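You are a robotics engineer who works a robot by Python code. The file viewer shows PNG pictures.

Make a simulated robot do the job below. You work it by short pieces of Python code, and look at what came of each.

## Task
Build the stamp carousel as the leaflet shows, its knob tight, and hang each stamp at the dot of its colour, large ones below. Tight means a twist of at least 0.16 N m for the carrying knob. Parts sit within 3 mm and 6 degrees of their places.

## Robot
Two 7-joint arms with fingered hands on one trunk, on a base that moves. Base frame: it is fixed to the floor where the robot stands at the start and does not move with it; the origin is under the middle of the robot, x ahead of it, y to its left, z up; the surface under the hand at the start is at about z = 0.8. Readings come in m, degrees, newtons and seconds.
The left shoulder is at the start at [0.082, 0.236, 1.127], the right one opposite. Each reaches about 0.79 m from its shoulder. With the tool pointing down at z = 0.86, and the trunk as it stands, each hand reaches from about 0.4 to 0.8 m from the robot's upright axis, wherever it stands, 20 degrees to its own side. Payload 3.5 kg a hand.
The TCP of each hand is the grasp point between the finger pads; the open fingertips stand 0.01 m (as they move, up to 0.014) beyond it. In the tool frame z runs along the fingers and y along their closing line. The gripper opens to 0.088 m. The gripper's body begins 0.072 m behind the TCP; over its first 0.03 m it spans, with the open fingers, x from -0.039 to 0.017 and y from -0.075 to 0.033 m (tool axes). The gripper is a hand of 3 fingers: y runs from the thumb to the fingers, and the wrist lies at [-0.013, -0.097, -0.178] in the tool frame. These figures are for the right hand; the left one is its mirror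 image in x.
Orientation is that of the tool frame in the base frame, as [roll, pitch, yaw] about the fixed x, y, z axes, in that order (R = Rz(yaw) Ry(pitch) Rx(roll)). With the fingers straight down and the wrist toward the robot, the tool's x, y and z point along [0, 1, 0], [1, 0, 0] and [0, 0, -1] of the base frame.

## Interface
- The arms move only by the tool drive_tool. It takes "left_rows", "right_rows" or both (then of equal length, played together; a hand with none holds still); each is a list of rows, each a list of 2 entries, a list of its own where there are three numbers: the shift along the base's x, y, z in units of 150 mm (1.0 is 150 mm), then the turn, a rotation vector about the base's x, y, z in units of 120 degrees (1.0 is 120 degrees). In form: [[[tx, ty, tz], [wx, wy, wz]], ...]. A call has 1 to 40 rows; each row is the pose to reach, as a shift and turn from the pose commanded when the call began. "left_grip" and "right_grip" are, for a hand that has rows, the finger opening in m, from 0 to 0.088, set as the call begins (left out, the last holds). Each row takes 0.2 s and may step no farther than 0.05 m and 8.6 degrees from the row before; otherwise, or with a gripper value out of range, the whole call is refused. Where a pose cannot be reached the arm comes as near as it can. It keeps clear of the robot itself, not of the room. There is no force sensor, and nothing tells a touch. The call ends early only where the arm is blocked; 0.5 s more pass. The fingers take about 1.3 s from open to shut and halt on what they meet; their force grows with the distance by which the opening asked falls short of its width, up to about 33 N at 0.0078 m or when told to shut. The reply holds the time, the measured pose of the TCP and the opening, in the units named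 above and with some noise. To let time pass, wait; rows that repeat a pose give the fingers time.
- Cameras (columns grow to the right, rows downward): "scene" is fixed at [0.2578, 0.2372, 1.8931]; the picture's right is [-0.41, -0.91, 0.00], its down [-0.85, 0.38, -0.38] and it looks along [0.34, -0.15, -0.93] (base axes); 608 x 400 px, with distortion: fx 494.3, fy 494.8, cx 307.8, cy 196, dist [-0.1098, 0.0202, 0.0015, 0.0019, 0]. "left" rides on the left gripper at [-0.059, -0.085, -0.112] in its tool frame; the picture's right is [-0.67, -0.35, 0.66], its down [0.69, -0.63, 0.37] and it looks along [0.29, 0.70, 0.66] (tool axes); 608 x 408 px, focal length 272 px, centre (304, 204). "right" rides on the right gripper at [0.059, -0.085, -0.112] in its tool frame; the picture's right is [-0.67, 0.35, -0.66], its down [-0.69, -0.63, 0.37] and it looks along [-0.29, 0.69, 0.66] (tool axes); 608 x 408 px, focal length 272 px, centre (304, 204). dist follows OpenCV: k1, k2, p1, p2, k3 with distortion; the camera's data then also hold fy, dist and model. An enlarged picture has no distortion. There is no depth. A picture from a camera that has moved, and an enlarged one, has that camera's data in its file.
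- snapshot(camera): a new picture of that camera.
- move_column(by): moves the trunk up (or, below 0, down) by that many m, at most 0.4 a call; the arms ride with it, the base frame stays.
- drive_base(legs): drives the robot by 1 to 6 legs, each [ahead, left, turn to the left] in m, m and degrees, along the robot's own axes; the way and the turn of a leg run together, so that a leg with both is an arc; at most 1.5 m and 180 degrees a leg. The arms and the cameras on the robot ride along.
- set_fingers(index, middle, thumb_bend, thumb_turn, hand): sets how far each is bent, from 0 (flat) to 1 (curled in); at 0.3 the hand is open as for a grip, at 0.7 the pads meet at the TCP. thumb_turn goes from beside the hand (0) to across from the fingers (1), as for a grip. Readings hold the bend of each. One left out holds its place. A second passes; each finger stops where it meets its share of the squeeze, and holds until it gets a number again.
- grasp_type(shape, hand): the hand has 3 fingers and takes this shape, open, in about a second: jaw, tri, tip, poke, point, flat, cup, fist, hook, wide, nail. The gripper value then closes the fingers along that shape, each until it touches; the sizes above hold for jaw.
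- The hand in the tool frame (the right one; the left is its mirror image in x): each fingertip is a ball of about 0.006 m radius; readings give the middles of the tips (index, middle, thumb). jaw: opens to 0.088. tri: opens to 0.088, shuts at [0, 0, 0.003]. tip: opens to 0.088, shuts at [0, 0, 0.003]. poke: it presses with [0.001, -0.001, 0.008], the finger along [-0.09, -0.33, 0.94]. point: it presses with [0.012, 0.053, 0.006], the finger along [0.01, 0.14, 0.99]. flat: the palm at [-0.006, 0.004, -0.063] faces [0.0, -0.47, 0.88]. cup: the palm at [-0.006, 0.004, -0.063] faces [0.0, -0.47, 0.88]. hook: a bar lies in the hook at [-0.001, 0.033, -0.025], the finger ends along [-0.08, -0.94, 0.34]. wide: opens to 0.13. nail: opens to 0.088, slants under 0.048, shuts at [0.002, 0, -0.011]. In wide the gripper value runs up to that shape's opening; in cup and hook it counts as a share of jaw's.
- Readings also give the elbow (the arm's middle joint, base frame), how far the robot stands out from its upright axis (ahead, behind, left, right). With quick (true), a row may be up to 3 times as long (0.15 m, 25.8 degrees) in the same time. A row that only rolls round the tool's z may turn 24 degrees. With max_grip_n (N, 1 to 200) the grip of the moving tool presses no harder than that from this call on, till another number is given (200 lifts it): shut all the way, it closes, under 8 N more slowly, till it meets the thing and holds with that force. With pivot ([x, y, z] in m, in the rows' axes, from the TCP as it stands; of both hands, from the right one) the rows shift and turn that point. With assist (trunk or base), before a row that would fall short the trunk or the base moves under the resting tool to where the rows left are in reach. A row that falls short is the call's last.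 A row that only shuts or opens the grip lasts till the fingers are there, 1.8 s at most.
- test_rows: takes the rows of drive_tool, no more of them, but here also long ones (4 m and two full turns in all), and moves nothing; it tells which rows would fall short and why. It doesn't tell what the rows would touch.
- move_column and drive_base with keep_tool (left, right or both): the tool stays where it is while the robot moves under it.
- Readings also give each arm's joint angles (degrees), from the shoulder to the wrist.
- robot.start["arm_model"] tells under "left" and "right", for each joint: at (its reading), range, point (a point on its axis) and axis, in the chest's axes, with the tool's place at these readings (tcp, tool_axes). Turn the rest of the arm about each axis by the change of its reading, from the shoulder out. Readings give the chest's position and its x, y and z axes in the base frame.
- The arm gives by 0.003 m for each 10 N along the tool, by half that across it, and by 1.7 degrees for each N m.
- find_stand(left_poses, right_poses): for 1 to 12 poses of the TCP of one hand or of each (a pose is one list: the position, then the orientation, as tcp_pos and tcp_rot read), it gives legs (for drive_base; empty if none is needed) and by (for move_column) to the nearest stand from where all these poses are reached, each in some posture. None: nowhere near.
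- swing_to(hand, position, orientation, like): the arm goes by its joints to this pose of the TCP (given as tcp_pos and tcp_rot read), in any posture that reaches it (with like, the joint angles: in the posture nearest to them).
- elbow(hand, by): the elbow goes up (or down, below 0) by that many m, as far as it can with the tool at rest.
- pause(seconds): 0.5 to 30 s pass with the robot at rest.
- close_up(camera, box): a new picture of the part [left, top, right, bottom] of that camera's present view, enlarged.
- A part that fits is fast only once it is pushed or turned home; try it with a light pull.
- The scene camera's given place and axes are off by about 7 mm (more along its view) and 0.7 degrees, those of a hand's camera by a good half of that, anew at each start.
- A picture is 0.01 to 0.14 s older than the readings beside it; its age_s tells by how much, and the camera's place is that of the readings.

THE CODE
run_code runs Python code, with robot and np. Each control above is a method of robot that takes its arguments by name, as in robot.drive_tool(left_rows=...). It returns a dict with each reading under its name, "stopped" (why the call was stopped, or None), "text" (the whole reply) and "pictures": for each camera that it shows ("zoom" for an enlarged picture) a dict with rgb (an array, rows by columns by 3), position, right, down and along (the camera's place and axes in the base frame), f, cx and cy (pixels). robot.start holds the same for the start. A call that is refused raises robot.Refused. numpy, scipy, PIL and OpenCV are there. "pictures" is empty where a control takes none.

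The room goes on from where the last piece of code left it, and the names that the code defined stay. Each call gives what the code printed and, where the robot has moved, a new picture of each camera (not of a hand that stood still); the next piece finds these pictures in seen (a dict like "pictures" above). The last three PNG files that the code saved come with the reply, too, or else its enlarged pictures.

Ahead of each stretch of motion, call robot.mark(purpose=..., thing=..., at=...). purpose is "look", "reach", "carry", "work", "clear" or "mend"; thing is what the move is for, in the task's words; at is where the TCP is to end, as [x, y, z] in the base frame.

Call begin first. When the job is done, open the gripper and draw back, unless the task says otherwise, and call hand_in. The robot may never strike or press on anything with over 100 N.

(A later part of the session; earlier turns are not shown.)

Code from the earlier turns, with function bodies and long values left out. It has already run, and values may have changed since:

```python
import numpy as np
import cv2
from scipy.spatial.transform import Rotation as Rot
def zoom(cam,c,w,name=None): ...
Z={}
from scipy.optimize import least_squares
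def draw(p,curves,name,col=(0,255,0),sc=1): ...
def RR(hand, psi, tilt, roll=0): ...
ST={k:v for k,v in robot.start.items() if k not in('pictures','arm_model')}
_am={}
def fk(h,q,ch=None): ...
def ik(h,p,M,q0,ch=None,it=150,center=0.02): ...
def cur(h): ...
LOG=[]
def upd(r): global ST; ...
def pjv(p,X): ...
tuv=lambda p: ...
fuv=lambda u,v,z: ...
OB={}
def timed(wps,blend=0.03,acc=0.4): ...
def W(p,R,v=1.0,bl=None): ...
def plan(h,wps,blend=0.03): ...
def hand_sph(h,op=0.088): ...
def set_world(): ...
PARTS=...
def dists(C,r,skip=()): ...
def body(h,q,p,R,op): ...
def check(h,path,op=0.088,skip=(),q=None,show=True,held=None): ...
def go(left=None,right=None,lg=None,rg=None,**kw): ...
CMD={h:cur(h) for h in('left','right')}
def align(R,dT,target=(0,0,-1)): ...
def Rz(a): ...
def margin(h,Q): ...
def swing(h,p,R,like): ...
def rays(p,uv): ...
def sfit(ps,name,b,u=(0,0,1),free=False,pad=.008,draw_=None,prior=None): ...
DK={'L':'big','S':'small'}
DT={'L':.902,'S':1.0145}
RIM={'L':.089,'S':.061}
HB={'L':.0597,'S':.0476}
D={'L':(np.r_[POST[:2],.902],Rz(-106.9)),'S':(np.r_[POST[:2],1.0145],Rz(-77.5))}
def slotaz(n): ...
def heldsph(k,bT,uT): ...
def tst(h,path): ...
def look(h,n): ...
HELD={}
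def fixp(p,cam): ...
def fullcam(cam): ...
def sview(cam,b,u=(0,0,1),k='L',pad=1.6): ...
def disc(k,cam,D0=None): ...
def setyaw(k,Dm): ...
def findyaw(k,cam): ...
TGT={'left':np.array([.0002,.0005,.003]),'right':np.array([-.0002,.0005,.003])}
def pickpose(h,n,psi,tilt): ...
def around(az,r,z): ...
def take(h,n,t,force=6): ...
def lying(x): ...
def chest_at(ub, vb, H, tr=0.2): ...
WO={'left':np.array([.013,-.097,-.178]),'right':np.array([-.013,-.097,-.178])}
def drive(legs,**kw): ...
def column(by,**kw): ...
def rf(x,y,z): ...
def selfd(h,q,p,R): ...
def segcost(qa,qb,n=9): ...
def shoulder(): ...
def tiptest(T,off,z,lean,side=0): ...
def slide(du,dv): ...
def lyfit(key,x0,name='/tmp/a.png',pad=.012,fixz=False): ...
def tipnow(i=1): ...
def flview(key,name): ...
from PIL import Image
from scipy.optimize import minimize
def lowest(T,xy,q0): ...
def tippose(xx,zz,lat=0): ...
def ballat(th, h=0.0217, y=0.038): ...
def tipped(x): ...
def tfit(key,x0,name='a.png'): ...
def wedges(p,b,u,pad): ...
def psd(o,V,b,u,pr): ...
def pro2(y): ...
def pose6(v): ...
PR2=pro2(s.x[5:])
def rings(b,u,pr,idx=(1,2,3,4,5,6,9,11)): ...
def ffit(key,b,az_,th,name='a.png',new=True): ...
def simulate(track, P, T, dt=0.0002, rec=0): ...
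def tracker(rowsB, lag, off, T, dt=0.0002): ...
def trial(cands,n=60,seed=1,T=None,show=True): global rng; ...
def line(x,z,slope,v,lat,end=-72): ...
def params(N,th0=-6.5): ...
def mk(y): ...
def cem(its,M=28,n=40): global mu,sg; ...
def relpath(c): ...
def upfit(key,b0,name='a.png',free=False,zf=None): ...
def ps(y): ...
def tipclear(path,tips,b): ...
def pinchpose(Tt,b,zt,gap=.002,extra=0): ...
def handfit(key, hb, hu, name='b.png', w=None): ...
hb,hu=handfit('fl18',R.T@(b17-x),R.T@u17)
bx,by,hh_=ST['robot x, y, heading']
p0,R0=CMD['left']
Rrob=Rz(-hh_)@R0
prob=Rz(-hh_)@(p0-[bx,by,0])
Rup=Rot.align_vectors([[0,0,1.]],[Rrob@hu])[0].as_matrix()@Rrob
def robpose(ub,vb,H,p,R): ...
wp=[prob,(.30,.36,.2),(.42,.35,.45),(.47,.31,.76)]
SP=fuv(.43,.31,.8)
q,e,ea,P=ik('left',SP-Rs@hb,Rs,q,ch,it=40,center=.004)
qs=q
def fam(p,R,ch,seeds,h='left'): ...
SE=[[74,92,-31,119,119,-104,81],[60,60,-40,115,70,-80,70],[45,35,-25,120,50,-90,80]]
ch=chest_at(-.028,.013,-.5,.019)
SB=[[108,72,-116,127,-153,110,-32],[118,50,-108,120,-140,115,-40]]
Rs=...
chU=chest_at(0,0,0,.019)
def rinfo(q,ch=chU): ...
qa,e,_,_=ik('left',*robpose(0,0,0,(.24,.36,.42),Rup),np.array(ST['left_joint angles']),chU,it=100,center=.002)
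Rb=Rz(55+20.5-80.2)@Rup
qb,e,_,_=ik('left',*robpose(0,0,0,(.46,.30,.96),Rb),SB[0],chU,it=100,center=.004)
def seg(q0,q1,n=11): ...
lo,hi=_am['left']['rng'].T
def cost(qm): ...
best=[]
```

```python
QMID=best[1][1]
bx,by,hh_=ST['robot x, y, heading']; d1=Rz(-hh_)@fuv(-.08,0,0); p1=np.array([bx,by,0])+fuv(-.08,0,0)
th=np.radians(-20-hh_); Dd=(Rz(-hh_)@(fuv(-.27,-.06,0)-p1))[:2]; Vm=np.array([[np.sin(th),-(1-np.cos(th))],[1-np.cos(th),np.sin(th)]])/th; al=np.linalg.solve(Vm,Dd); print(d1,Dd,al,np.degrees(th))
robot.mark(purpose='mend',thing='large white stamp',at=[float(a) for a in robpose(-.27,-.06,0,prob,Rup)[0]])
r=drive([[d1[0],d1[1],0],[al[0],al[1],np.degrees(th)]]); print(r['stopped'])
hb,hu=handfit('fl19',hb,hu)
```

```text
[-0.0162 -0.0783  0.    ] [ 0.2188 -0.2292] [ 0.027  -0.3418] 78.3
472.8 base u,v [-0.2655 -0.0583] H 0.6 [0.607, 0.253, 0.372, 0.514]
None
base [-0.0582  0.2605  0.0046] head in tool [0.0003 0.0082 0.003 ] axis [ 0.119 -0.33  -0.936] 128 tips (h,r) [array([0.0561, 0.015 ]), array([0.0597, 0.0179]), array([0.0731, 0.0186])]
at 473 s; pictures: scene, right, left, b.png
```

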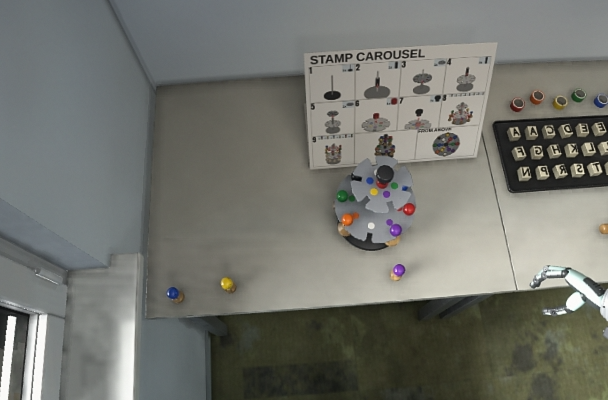

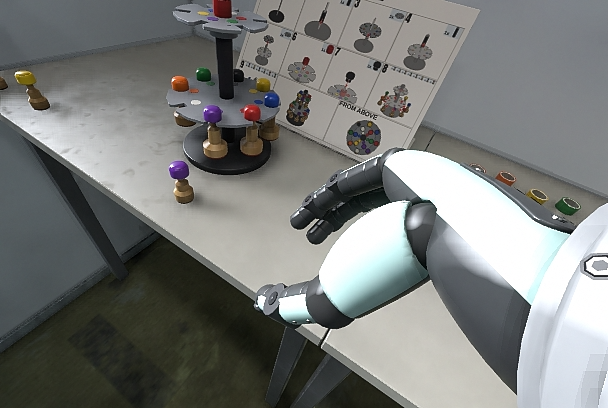

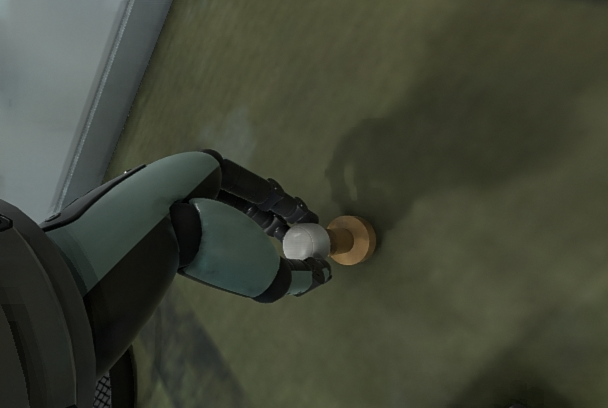

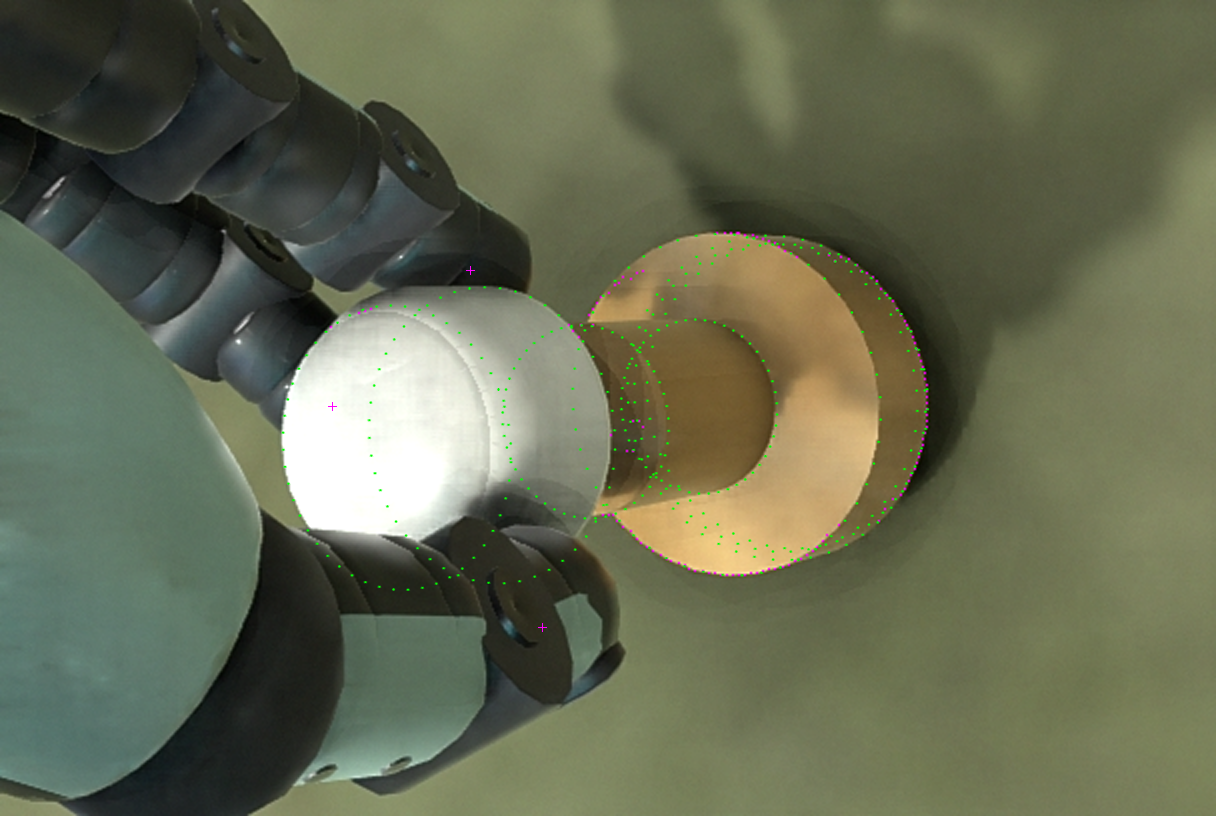

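```python
hh_=ST['robot x, y, heading'][2]; Rn=Rz(hh_)@Rup
path=plan('left',[W(rf(.215,.32,.13),Rn,.6),W(rf(.24,.36,.22),Rn,.6)])
if tst('left',path):
    robot.mark(purpose='mend',thing='large white stamp',at=[float(a) for a in rf(.24,.36,.42)])
    r=go(left=path)
    r=column(.18,keep_tool='right'); print(r['stopped'],cur('left')[0],cur('right')[0],ST['left_joint angles'],ST['right_joint angles'])
    hb,hu=handfit('fl20',hb,hu)
    q0=np.array(ST['left_joint angles']); print(np.round(seg(q0,QMID),3),np.round(seg(QMID,qb),3))
```

```text
every row is in reach
left t 474.7 at [0.0751 0.2962 0.2212] err mm [-1.5  0.4  1.2] deg [-0.16 -0.23  0.11] open 0.02 q [-2.8, 16.8, -2.7, 89.7, 13.7, -70.7, 110.1]
477.9 [-0.18, 0.275] chest [-0.2351 -0.0604  1.0996] shoulder [-0.1799  0.1753  1.1032] [0.608, 0.253, 0.418, 0.512]
None [0.0776 0.2946 0.3993] [ 0.2177 -0.2261  0.9869] [2.2, -2.6, 23.5, 63.6, -6.3, -59.4, 83.6] [100.4, 71.6, -85.4, 111.1, -106.8, 37.1, -118.0]
base [-0.0251  0.308   0.3274] head in tool [0.002  0.009  0.0025] axis [ 0.177 -0.285 -0.942] 63 tips (h,r) [array([0.0571, 0.0144]), array([0.0604, 0.0166]), array([0.0718, 0.0183])]
[28.928  0.237  0.017  0.     0.503  0.58 ] [18.676  0.129  0.172  0.     0.552  0.58 ]
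at 478 s; pictures: scene, left, b.png
```

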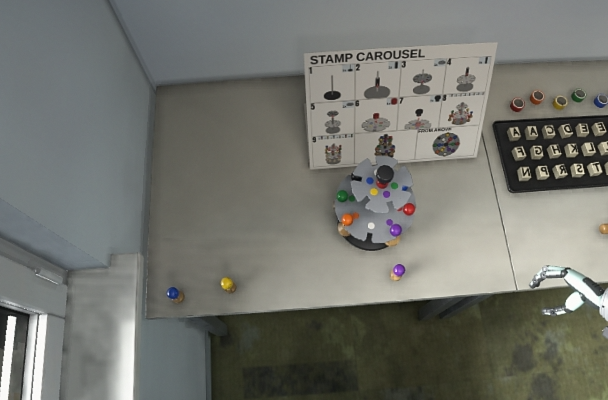

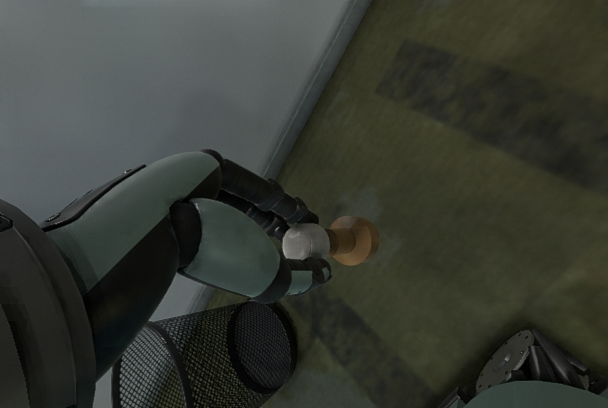

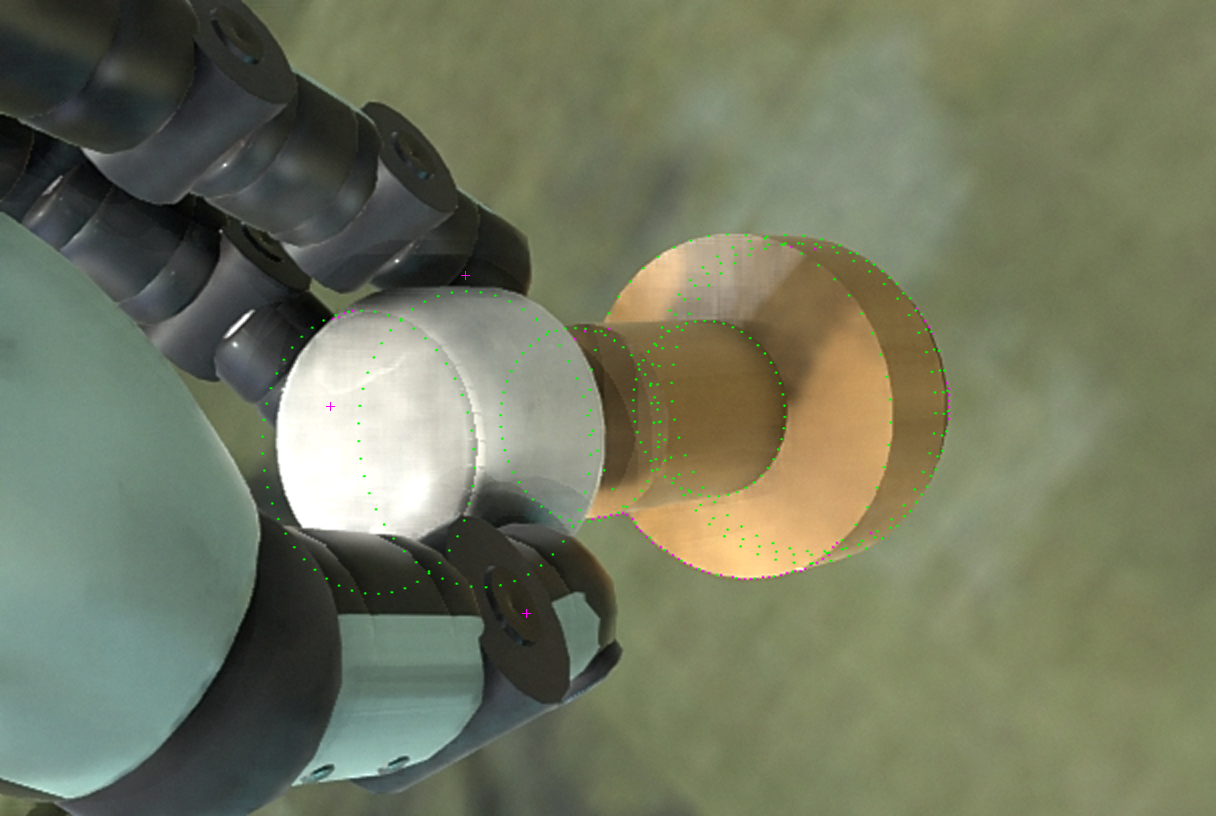

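```python
hb,hu=np.array([.0006,.0084,.003])-np.array([.15,-.32,-.935])*.067,np.array([.15,-.32,-.935])
qa=q0.copy(); Rb=Rz(50+20.5-80.2)@Rup; qb,e,_,_=ik('left',*robpose(0,0,0,(.45,.295,.93),Rb),SB[0],chU,it=100,center=.004); print('qb',np.round(qb),e)
def cost(qm):
    c=0
    for s_ in (seg(qa,qm),seg(qm,qb)): c+=s_[0]+600*max(0,s_[1]-.14)+900*max(0,.06-s_[2])+900*max(0,-s_[3]-.01)+900*max(0,s_[4]-.56)+600*max(0,s_[5]-.58)
    x=rinfo(qm)[0]
    return c+.1*(np.abs(qm-qa).max()+np.abs(qm-qb).max())+200*max(0,.06-x[0])
best=[]
for q_ in (QMID,qa*.65+qb*.35,np.array([5,60,-60,95,-45,0,45.])):
    s=minimize(cost,q_,method='Nelder-Mead',bounds=list(zip(lo+6,hi-6)),options=dict(maxfev=1300,xatol=.5,fatol=.05,initial_simplex=np.r_[[q_],q_+12*np.eye(7)])); best.append((s.fun,s.x)); print(round(s.fun),np.round(s.x),np.round(rinfo(s.x)[0],2),np.round(seg(qa,s.x),3),np.round(seg(s.x,qb),3))
```

```text
qb [ 115.   81. -107.  116. -120.  103.  -90.] 4.456223064689874e-09
104 [ 10.  56. -82.  62. -40.  25.  21.] [0.06 0.42 0.42] [20.276  0.14   0.017 -0.001  0.42   0.521] [23.316  0.14   0.146  0.     0.56   0.527]
109 [  9.  62. -82.  64. -25.  17.  57.] [0.07 0.47 0.45] [21.345  0.14   0.017  0.     0.42   0.558] [20.947  0.144  0.181  0.     0.56   0.558]
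122 [  0.  71. -48.  78. -37.  14.  42.] [0.27 0.5  0.53] [30.887  0.14   0.017  0.     0.46   0.578] [32.242  0.14   0.207  0.     0.56   0.578]
at 478 s; pictures: none, as the robot has not moved
```

```python
QM2=best[0][1]; x,R,_,_=fk('left',QM2); hh_=ST['robot x, y, heading'][2]; pB=rf(.45,.295,.93); RB_=Rz(hh_)@Rb
robot.mark(purpose='mend',thing='large white stamp',at=[float(a) for a in pB])
r=swing('left',x,R,QM2); print(r['stopped'],ST['left_fingertips'],ST['left_opening'])
q1=np.array(ST['left_joint angles']); s_=seg(q1,qb); print(np.round(s_,3))
if not r['stopped'] and ST['left_opening']>.017 and s_[0]<40 and s_[4]<.575:
    r=swing('left',pB,RB_,qb); print(r['stopped'],ST['left_fingertips'],ST['left_opening'])
hb2,hu2=handfit('fl21',hb,hu)
```

```text
left t 482.2 at [-0.0747  0.4077  0.4199] err [-0.5  1.5  0.3] 0.26 [9.6, 56.2, -83.0, 62.8, -39.7, 23.9, 20.8]
None [[-0.0068, 0.022, 0.0076], [0.0096, 0.0201, 0.0065], [0.0008, -0.0091, 0.0028]] 0.0176
[23.633  0.139  0.144  0.     0.559  0.529]
left t 486.3 at [0.253  0.1638 0.9298] err [-0.4 -0.4 -0.2] 0.3 [115.0, 81.4, -105.5, 117.3, -120.4, 104.4, -90.0]
None [[-0.0068, 0.022, 0.0076], [0.0096, 0.0201, 0.0065], [0.0008, -0.0091, 0.0028]] 0.0171
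base [0.1861 0.2359 0.8604] head in tool [-0.003   0.0065  0.0006] axis [ 0.165 -0.198 -0.966] 140 tips (h,r) [array([0.0565, 0.0139]), array([0.0607, 0.0184]), array([0.0686, 0.0162])]
at 486 s; pictures: scene, left, b.png
```

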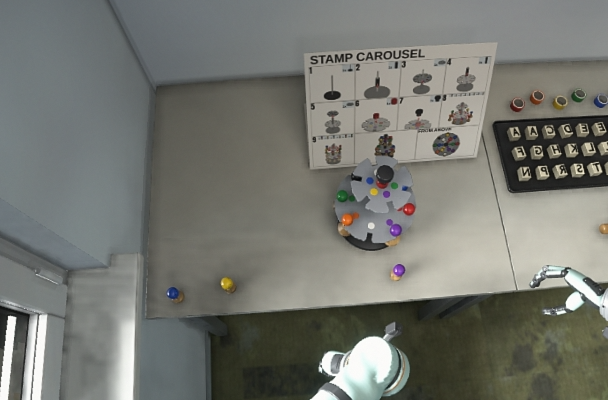

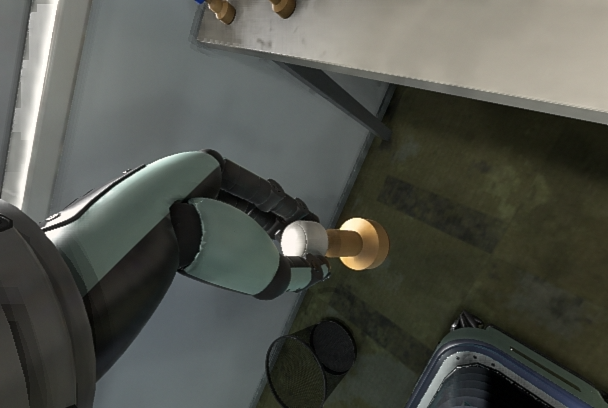

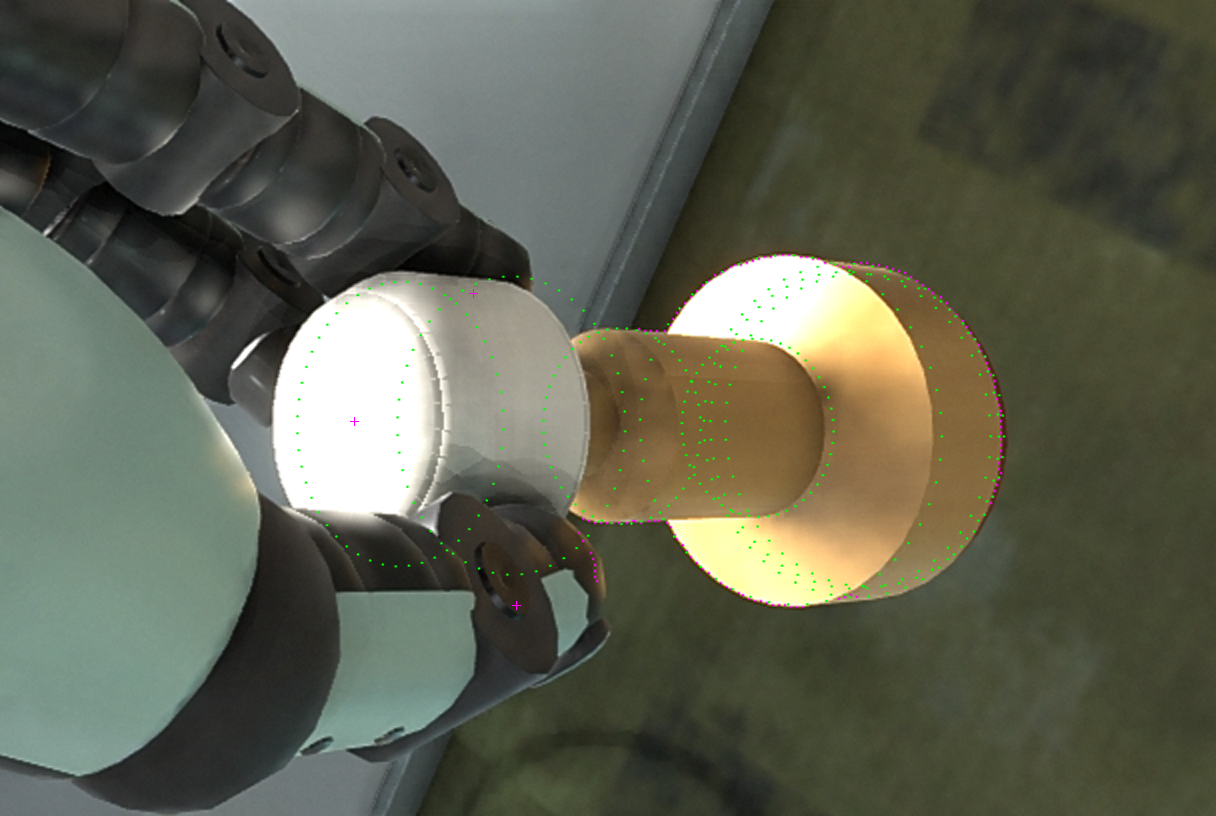

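```python
bx,by,hh_=ST['robot x, y, heading']; d=Rz(-hh_)@(fuv(-.028,.013,0)-[bx,by,0])
xr,Rr_=cur('right'); C,rr=body('right',np.array(ST['right_joint angles']),xr,Rr_,.04); print({k:round(float(v.min()),3) for k,v in dists(C+Rz(hh_)@d,rr).items() if v.min()<.12})
robot.mark(purpose='mend',thing='large white stamp',at=[float(a) for a in cur('left')[0]+Rz(hh_)@d])
r=drive([[d[0],d[1],-20.5-hh_]]); print(r['stopped'],ST['left_fingertips'],ST['left_opening'],tuv(cur('left')[0]))
x,R=cur('left'); p=Z['fl22']=sview('left',x+R@hb2,R@hu2,'L',1.7)
g=cv2.resize(p['rgb'],None,fx=2,fy=2,interpolation=cv2.INTER_CUBIC); Image.fromarray(g).save('a.png')
```

```text
{}
488.8 base u,v [-0.0279  0.0101] H -0.4 [0.608, 0.264, 0.539, 0.512]
None [[-0.0068, 0.022, 0.0076], [0.0096, 0.0201, 0.0065], [0.0008, -0.0091, 0.0028]] 0.0171 [0.4231 0.3036 0.9307]
at 489 s; pictures: scene, right, left, a.png
```

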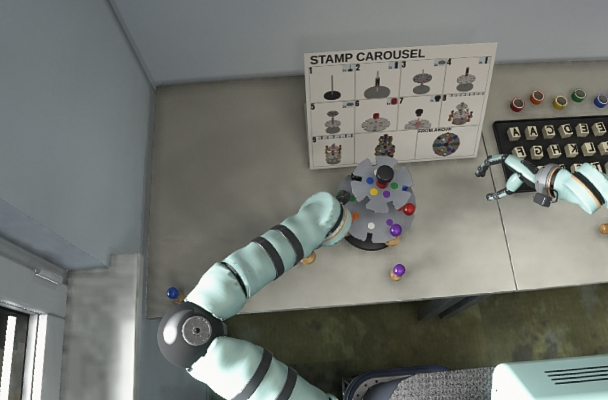

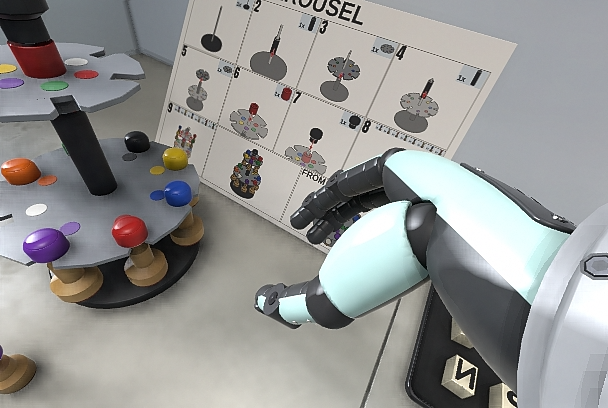

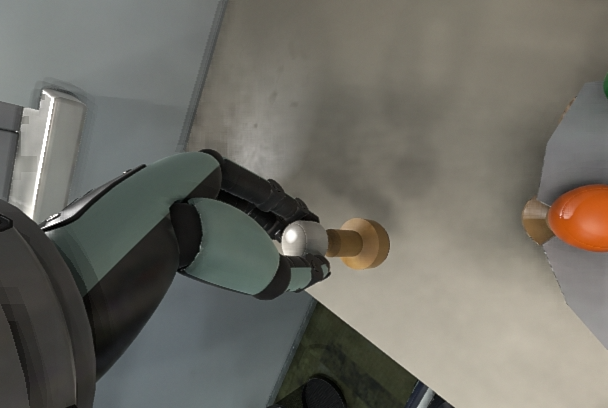

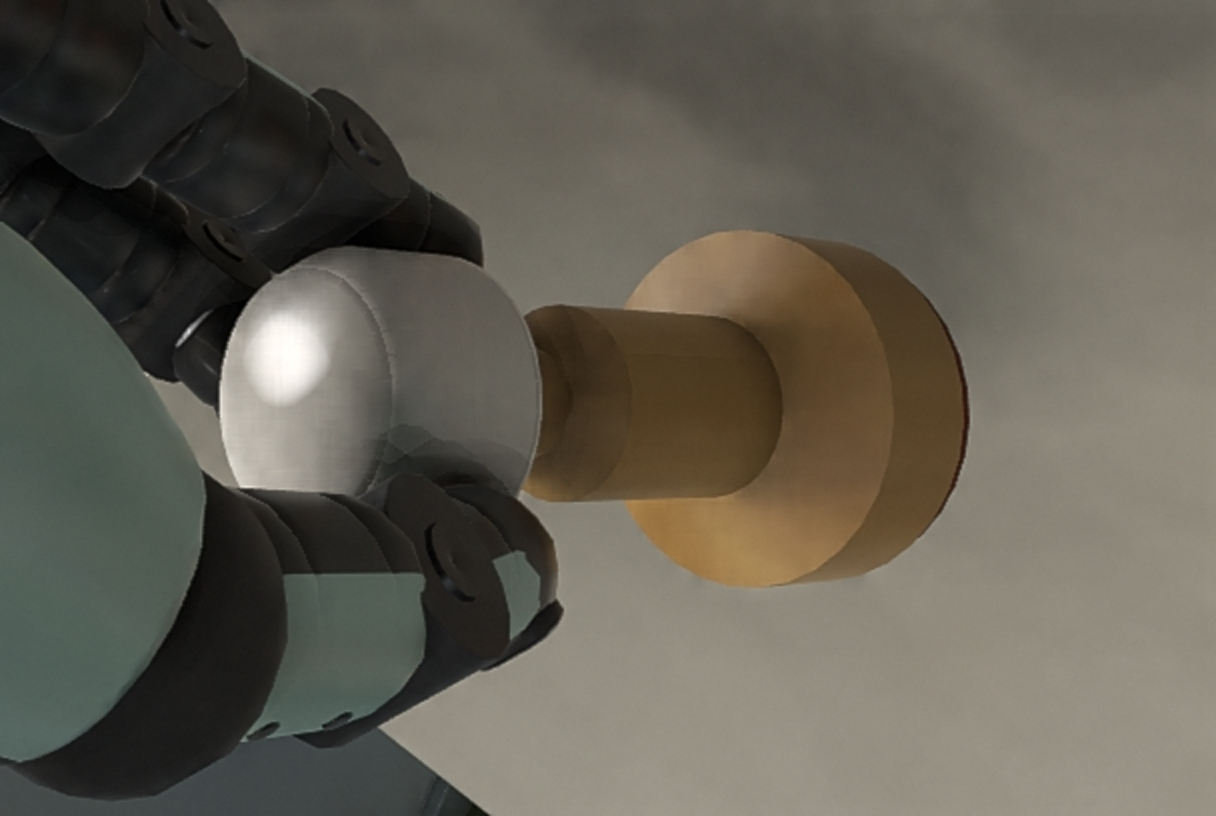

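```python
e=np.array([(220,395),(228,340),(250,298),(275,273),(310,254),(350,246),(400,249),(440,253),(480,264),(505,287),(523,315),(228,460),(630,299),(650,272),(690,243),(745,230),(800,236),(850,246),(900,272),(940,315),(965,375),(968,420),(955,480),(930,525),(895,558),(860,576),(810,583),(765,587),(710,578),(660,548),(630,508),(560,304),(600,308),(560,501),(600,499)])/2
o,V=rays(p,e)
def ps(y): u=np.array([y[3],y[4],-1.]); return x+R@y[:3],R@u/np.linalg.norm(u)
s=least_squares(lambda y:psd(o,V,*ps(y),PR2)*1000,np.r_[hb2,hu2[0]/-hu2[2],hu2[1]/-hu2[2]],x_scale=[.001]*3+[.02,.02],loss='cauchy',f_scale=.3); b,u=ps(s.x); hb,hu=R.T@(b-x),R.T@u
print(np.round(s.fun,2)); print('base',np.round(b,4),'up',np.round(u,3),'head in tool',np.round(hb+hu*.067,4),'axis',np.round(hu,3),'tips (h,r)',[np.round([(np.array(t)-hb)@hu,np.linalg.norm(np.cross(np.array(t)-hb,hu))],4) for t in ST['left_fingertips']])
draw(p,rings(b,u,PR2),'a.png',sc=2)
print(HB)
Dm=disc('L','right'); Ds=findyaw('S','right')
```

```text
[-0.01  0.08 -0.09 -0.18  0.12  0.55  0.02 -0.21  0.01  0.01 -0.02  0.02 -0.01  0.11  0.01  0.01  0.04 -0.09  0.08  0.01  0.   -0.06 -0.16 -0.08  0.09  0.13
  0.07  0.06 -0.13  0.01 -0.15 -0.04 -0.14 -0.06 -0.13]
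base [0.5039 0.1338 0.8612] up [0.049 0.194 0.98 ] head in tool [-0.0005  0.0092  0.0008] axis [ 0.211 -0.147 -0.966] tips (h,r) [array([0.0572, 0.0124]), array([0.062 , 0.0151]), array([0.0681, 0.0185])]
{'L': 0.0597, 'S': 0.0476}
['yellow', 'orange', 'white'] res 0.15 centre [ 0.5445 -0.0459  0.9018] yaw 143.8 normal [0.0037 0.0011 1.    ] tilt 0.22
score 1.5 yaw 178
too few dots ['red']
at 489 s; pictures: a.png
```

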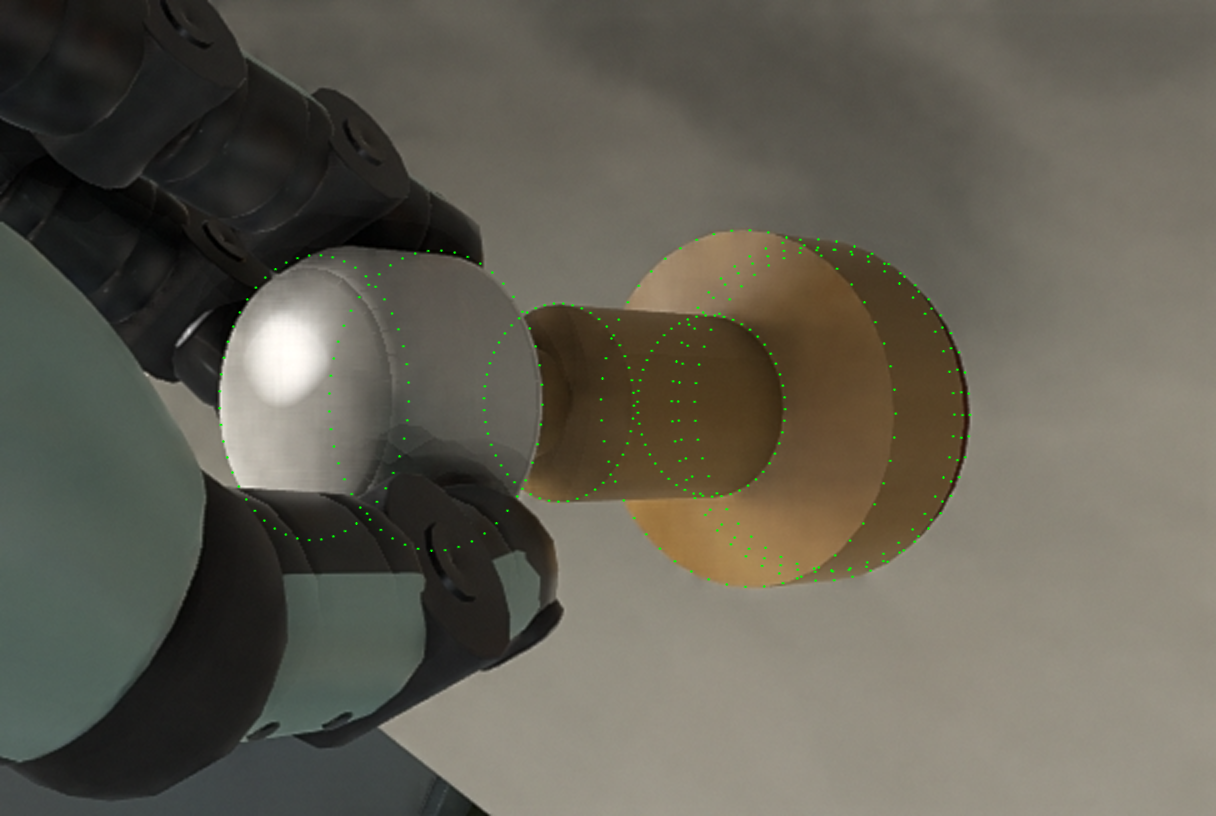

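```python
D['S']=(D['S'][0],Rz(178)); setyaw('L',Dm); HELD['left']=(hb,hu); qn=np.array(ST['left_joint angles'])
for n in ('collar','knob'): print(n,n in PARTS, PARTS.get(n))
print(slotaz('whiteL'))
for uv in [(.42,.26),(.45,.30),(.48,.32),(.52,.33)]:
    for psi in (-35,-25,-15):
        SP=fuv(*uv,.8); Rg=RR('left',psi,65); Rs=align(Rg,hu,(0,0,1)); ps_=SP-Rs@hb; pg=SP+[0,0,.0685]-Rg@TGT['left']
        path=timed([CMD['left']+(1,),W(ps_,Rs,1),W(pg,Rg,1)],.001); Q,e,b=check('left',path,.05,show=False,skip=('table',))
        pi=around(slotaz('whiteL'),.0735,.912); Q2,e2,b2=check('left',[(pi,Rg)],.044,q=Q[-1],show=False,skip=(DK['L'],))
        print(uv,psi,np.round(Q[-1]),'m %.0f'%margin('left',Q).min(),b[0],'| ins m %.0f'%margin('left',Q2).min(),b2[:2])
```

```text
collar True (np.float64(0.545), np.float64(-0.0468), 1.0145, 1.034, 0.012)
knob True (np.float64(0.545), np.float64(-0.0468), 1.035, 1.066, 0.017)
143.75480830922714
(0.42, 0.26) -35 [ 113.   65. -120.  138. -163.  108.  -28.] m 1 ('small', (-0.01, 2, 16)) | ins m 16 [('orangeL', (0.01, 0, 0)), ('purpleL', (0.012, 0, 2))]
(0.42, 0.26) -25 [ 112.   61. -117.  134. -157.  114.  -24.] m 7 ('small', (-0.023, 2, 16)) | ins m 20 [('purpleL', (0.01, 0, 2)), ('orangeL', (0.012, 0, 0))]
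(0.42, 0.26) -15 [ 113.   58. -116.  130. -150.  116.  -19.] m 14 ('small', (-0.016, 3, 16)) | ins m 26 [('purpleL', (0.009, 0, 2)), ('orangeL', (0.016, 0, 0))]
(0.45, 0.3) -35 [ 111.   73. -120.  133. -163.  101.  -35.] m 1 ('small', (-0.005, 3, 16)) | ins m 16 [('orangeL', (0.01, 0, 0)), ('purpleL', (0.012, 0, 2))]
(0.45, 0.3) -25 [ 109.   69. -116.  129. -159.  109.  -32.] m 5 ('small', (-0.008, 2, 16)) | ins m 18 [('purpleL', (0.01, 0, 2)), ('orangeL', (0.012, 0, 0))]
(0.45, 0.3) -15 [ 110.   65. -116.  125. -152.  112.  -27.] m 12 ('small', (-0.002, 6, 16)) | ins m 24 [('purpleL', (0.009, 0, 2)), ('orangeL', (0.016, 0, 0))]
(0.48, 0.32) -35 [ 105.   76. -113.  126. -163.   98.  -42.] m 1 ('small', (-0.002, 2, 16)) | ins m 11 [('orangeL', (0.01, 0, 0)), ('purpleL', (0.012, 0, 2))]
(0.48, 0.32) -25 [ 108.   71. -115.  123. -158.  104.  -37.] m 6 ('small', (0.005, 2, 16)) | ins m 17 [('purpleL', (0.01, 0, 2)), ('orangeL', (0.012, 0, 0))]
(0.48, 0.32) -15 [ 109.   67. -115.  119. -152.  108.  -32.] m 12 ('small', (0.009, 8, 16)) | ins m 23 [('purpleL', (0.009, 0, 2)), ('orangeL', (0.016, 0, 0))]
(0.52, 0.33) -35 [ 104.   74. -111.  117. -159.   93.  -46.] m 5 ('small', (0.006, 2, 16)) | ins m 12 [('orangeL', (0.01, 0, 0)), ('purpleL', (0.012, 0, 2))]
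(0.52, 0.33) -25 [ 106.   69. -113.  114. -155.   99.  -41.] m 9 ('small', (0.013, 9, 16)) | ins m 18 [('purpleL', (0.01, 0, 2)), ('orangeL', (0.012, 0, 0))]
(0.52, 0.33) -15 [ 108.   65. -114.  109. -149.  104.  -36.] m 15 ('small', (0.007, 7, 15)) | ins m 24 [('purpleL', (0.009, 0, 2)), ('orangeL', (0.016, 0, 0))]
at 489 s; pictures: none, as the robot has not moved
```

```python
SP=fuv(.50,.365,.8); psi=-25; Rg=RR('left',psi,65); x,R=cur('left'); p0,R0=CMD['left']
Rs=Rz(8)@align(R0,hu,(0,0,1)); ps_=SP+[0,0,-.0008]-Rs@hb; pg=SP+[0,0,.0685]-Rg@TGT['left']
path=plan('left',[W(ps_+[0,0,.022],Rs,.8,.015),W(ps_+[0,0,.005],Rs,.3,.003),W(ps_,Rs,.08)]); path.append(path[-1])
Q,e,b=check('left',path,.025,skip=('table',),held=heldsph('L',hb,hu)); check('left',timed([(ps_,Rs,1),W(pg,Rg,1)]),.05,q=Q[-1],skip=('table',))
if tst('left',path) and b[0][1][0]>.01:
    robot.mark(purpose='mend',thing='large white stamp',at=[float(a) for a in ps_])
    r=go(left=path); print(ST['left_fingertips'],ST['left_opening'])
    x,R=cur('left'); p=Z['fl23']=sview('left',x+R@hb,R@hu,'L',1.7); q=dict(p); q['rgb']=(255*np.clip(p['rgb']/255*1.4,0,1)).astype(np.uint8); draw(q,rings(x+R@hb,R@hu,PR2),'a.png',sc=2); print(x+R@hb,R@hu)
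    z=fixp(zoom('scene',pjv(fullcam('scene'),(SP+[0,0,.03])[None])[0],102),'scene'); draw(z,rings(SP,np.array([0,0,1.]),PR2,(3,4)),'z.png')
```

```text
left rows 8 ikerr 0.0000 0.0 q end [ 107.   66. -111.   92. -125.  104.  -93.] max step 8.0
  q min [ 107.   66. -112.   92. -125.  104.  -95.] max [ 114.   80. -106.  115. -121.  106.  -90.]
  clear [('small', (0.029, 2, 16)), ('greenL', (0.057, 7, 16)), ('knob', (0.06, 0, 16)), ('collar', (0.067, 1, 16)), ('big', (0.07, 6, 16))]
left rows 8 ikerr 0.0000 0.0 q end [ 104.   77. -112.  118. -158.   98.  -43.] max step 10.0
  q min [ 104.   67. -112.   93. -158.   97.  -91.] max [ 107.   77. -110.  118. -126.  103.  -43.]
  clear [('small', (0.044, 0, 15)), ('greenL', (0.058, 0, 16)), ('big', (0.072, 0, 16)), ('knob', (0.077, 0, 15)), ('orangeL', (0.08, 7, 16))]
   every row is in reach
left t 490.6 at [0.59   0.1641 0.8682] err mm [ 0.2 -0.3 -0.3] deg [-0.26 -0.17  0.09] open 0.0172 q [107.4, 67.0, -111.1, 92.8, -125.2, 104.2, -92.1]
[[-0.0068, 0.022, 0.0076], [0.0096, 0.0201, 0.0065], [0.0008, -0.0091, 0.0028]] 0.0172
[0.5951 0.1714 0.7989] [-0.003   0.0045  1.    ]
at 491 s; pictures: scene, left, a.png, z.png
```

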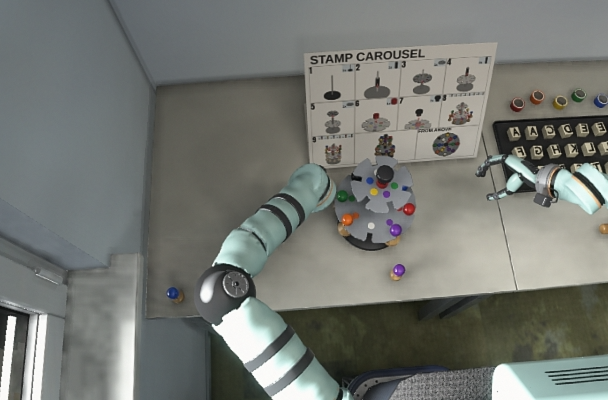

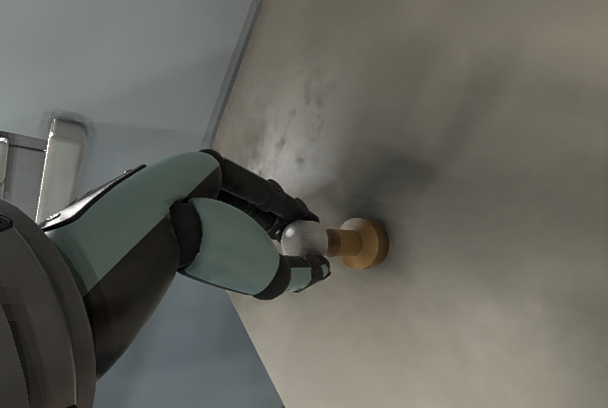

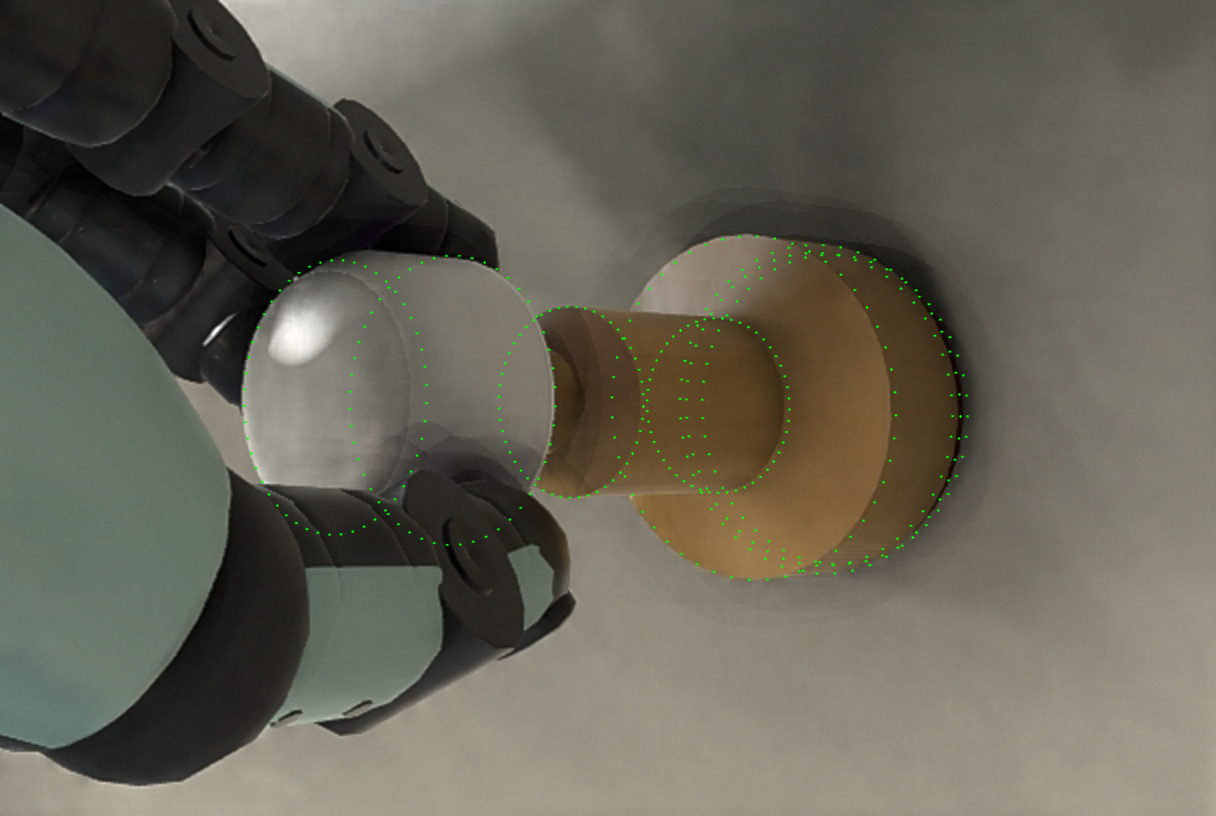

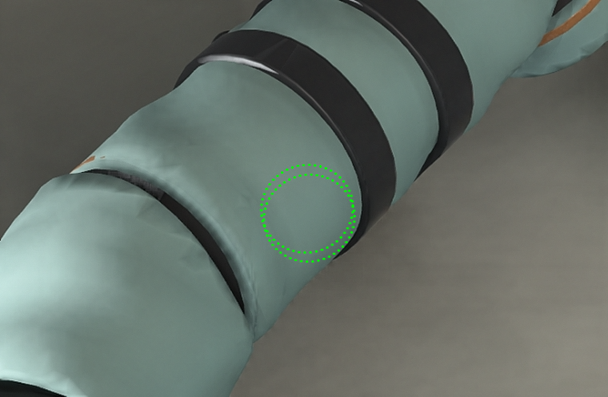

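```python
shp=[(l['t'],l['left_shape']) for l in LOG if 'left_shape' in l]; chg=[a for a,b in zip(shp[1:],shp[:-1]) if a[1]!=b[1]]; print(chg)
if chg[-2][1]=='jaw':
    x,R=cur('left'); OB['whiteL']=np.r_[(x+R@hb)[:2]-(x-CMD['left'][0])[:2]*.5,.8]; set_world(); HELD.pop('left',None)
    pg,Rg=pickpose('left','whiteL',psi,65); p0,R0=CMD['left']
    pm=p0+R0@[0,.0088,0]
    path=[(p0,R0),(p0+R0@[0,.002,0],R0),(p0+R0@[0,.005,0],R0)]+timed([(p0+R0@[0,.005,0],R0,1),W(pm,R0,1,.002),W(pg,Rg,1)],.002)
    if tst('left',path):
        robot.mark(purpose='mend',thing='large white stamp',at=[float(a) for a in pg])
        r=go(left=path,lg=.048,max_grip_n=10); print(ST['left_fingertips'],ST['left_shape'])
        t=look('left','whiteL'); Image.open('/tmp/a.png').save('a.png')
else: print('last shape',chg[-2])
```

```text
[(32.1, 'fingers'), (50.6, 'jaw'), (84.9, 'fingers'), (107.1, 'jaw'), (136.9, 'fingers'), (159.5, 'jaw'), (422.8, 'flat'), (426.9, 'fingers')]
last shape (422.8, 'flat')
at 491 s; pictures: none, as the robot has not moved
```

```python
x,R=cur('left'); OB['whiteL']=np.r_[(x+R@hb)[:2]-(x-CMD['left'][0])[:2]*.5,.8]; set_world(); HELD.pop('left',None)
pg,Rg=pickpose('left','whiteL',psi,65); p0,R0=CMD['left']
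robot.mark(purpose='mend',thing='large white stamp',at=[float(a) for a in pg])
r=upd(robot.grasp_type(shape='jaw',hand='left')); print(r['t'],ST['left_fingertips'],ST['left_opening'])
b_,u_=sfit([sview('left',OB['whiteL'],k='L',pad=1.4)],'whiteL',OB['whiteL'],draw_=['b.png'])
if ST['left_opening']>.05 and np.linalg.norm(b_-OB['whiteL'])<.004:
    path=plan('left',[W(pg,Rg,1)])
    if tst('left',path):
        r=go(left=path,lg=.044,max_grip_n=10); print(ST['left_fingertips'],ST['left_shape'])
        t=look('left','whiteL'); Image.open('/tmp/a.png').save('a.png')
```

```text
491.5 [[-0.0065, 0.0493, 0.0016], [0.0093, 0.0477, 0.0041], [-0.0001, -0.0489, 0.0017]] 0.0816
whiteL foot [0.5951 0.171  0.8   ] up [0. 0. 1.] n 132 inl 0.60
   every row is in reach
left t 493.7 at [0.5933 0.1713 0.871 ] err mm [-0.5 -0.2 -0.3] deg [-0.25 -0.11  0.22] open 0.0437 q [103.0, 77.5, -110.4, 118.9, -159.0, 99.5, -43.3]
[[-0.0052, 0.0273, 0.0044], [0.0087, 0.0285, 0.0023], [0.0004, -0.028, 0.0034]] jaw
whiteL foot [0.5946 0.1702 0.8   ] up [0. 0. 1.] n 104 inl 0.49
head in tool [-0.4 -0.5  3. ]
at 494 s; pictures: scene, left, b.png, a.png, a.png
```

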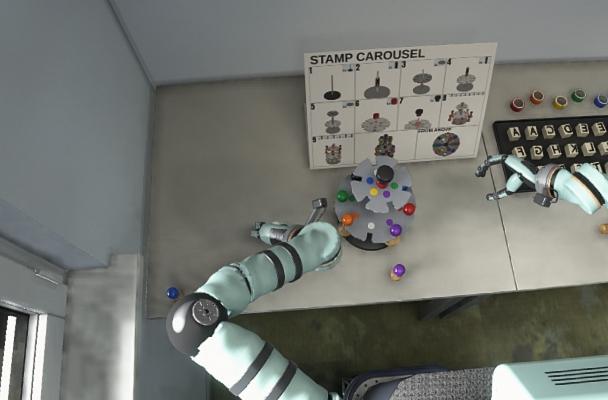

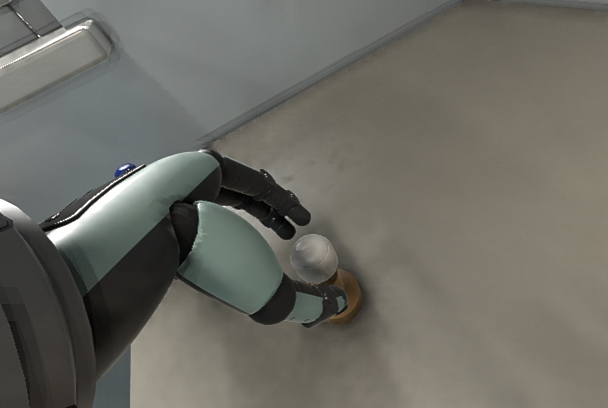

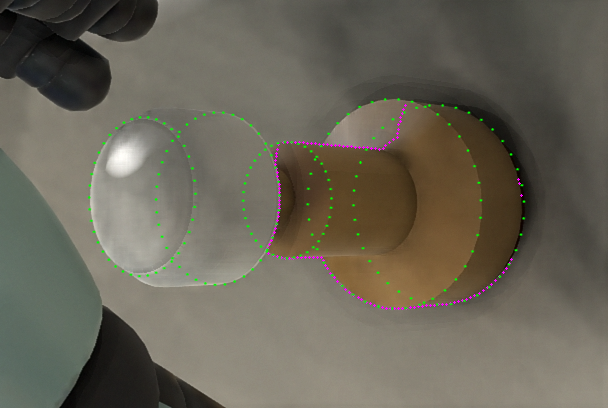

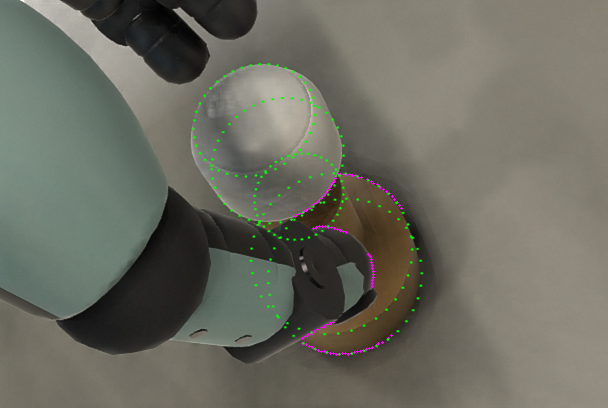

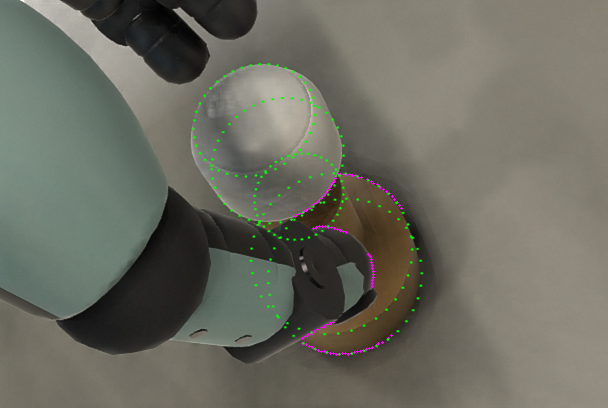

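```python
ok=take('left','whiteL',t); print(ok); Image.open('/tmp/c.png').resize((1216,816)).save('a.png')
```

```text
left t 495.2 at [0.5933 0.1716 0.8715] err mm [-0.5  0.1  0.2] deg [-0.08  0.04  0.06] open 0.0178 q [103.1, 77.6, -110.4, 118.9, -158.9, 99.3, -43.6]
[[-0.0057, 0.0151, 0.0045], [0.009, 0.0126, 0.0028], [0.0004, -0.0197, 0.0033]] [0.62, 0.64, 0.59, 1.0]
  head in tool mm [0.4 0.3 4.2] lean 2.3 foot [0.5937 0.1687 0.8001] inl 0.69 107
  grip ok
True
at 495 s; pictures: scene, left, c.png, a.png
```

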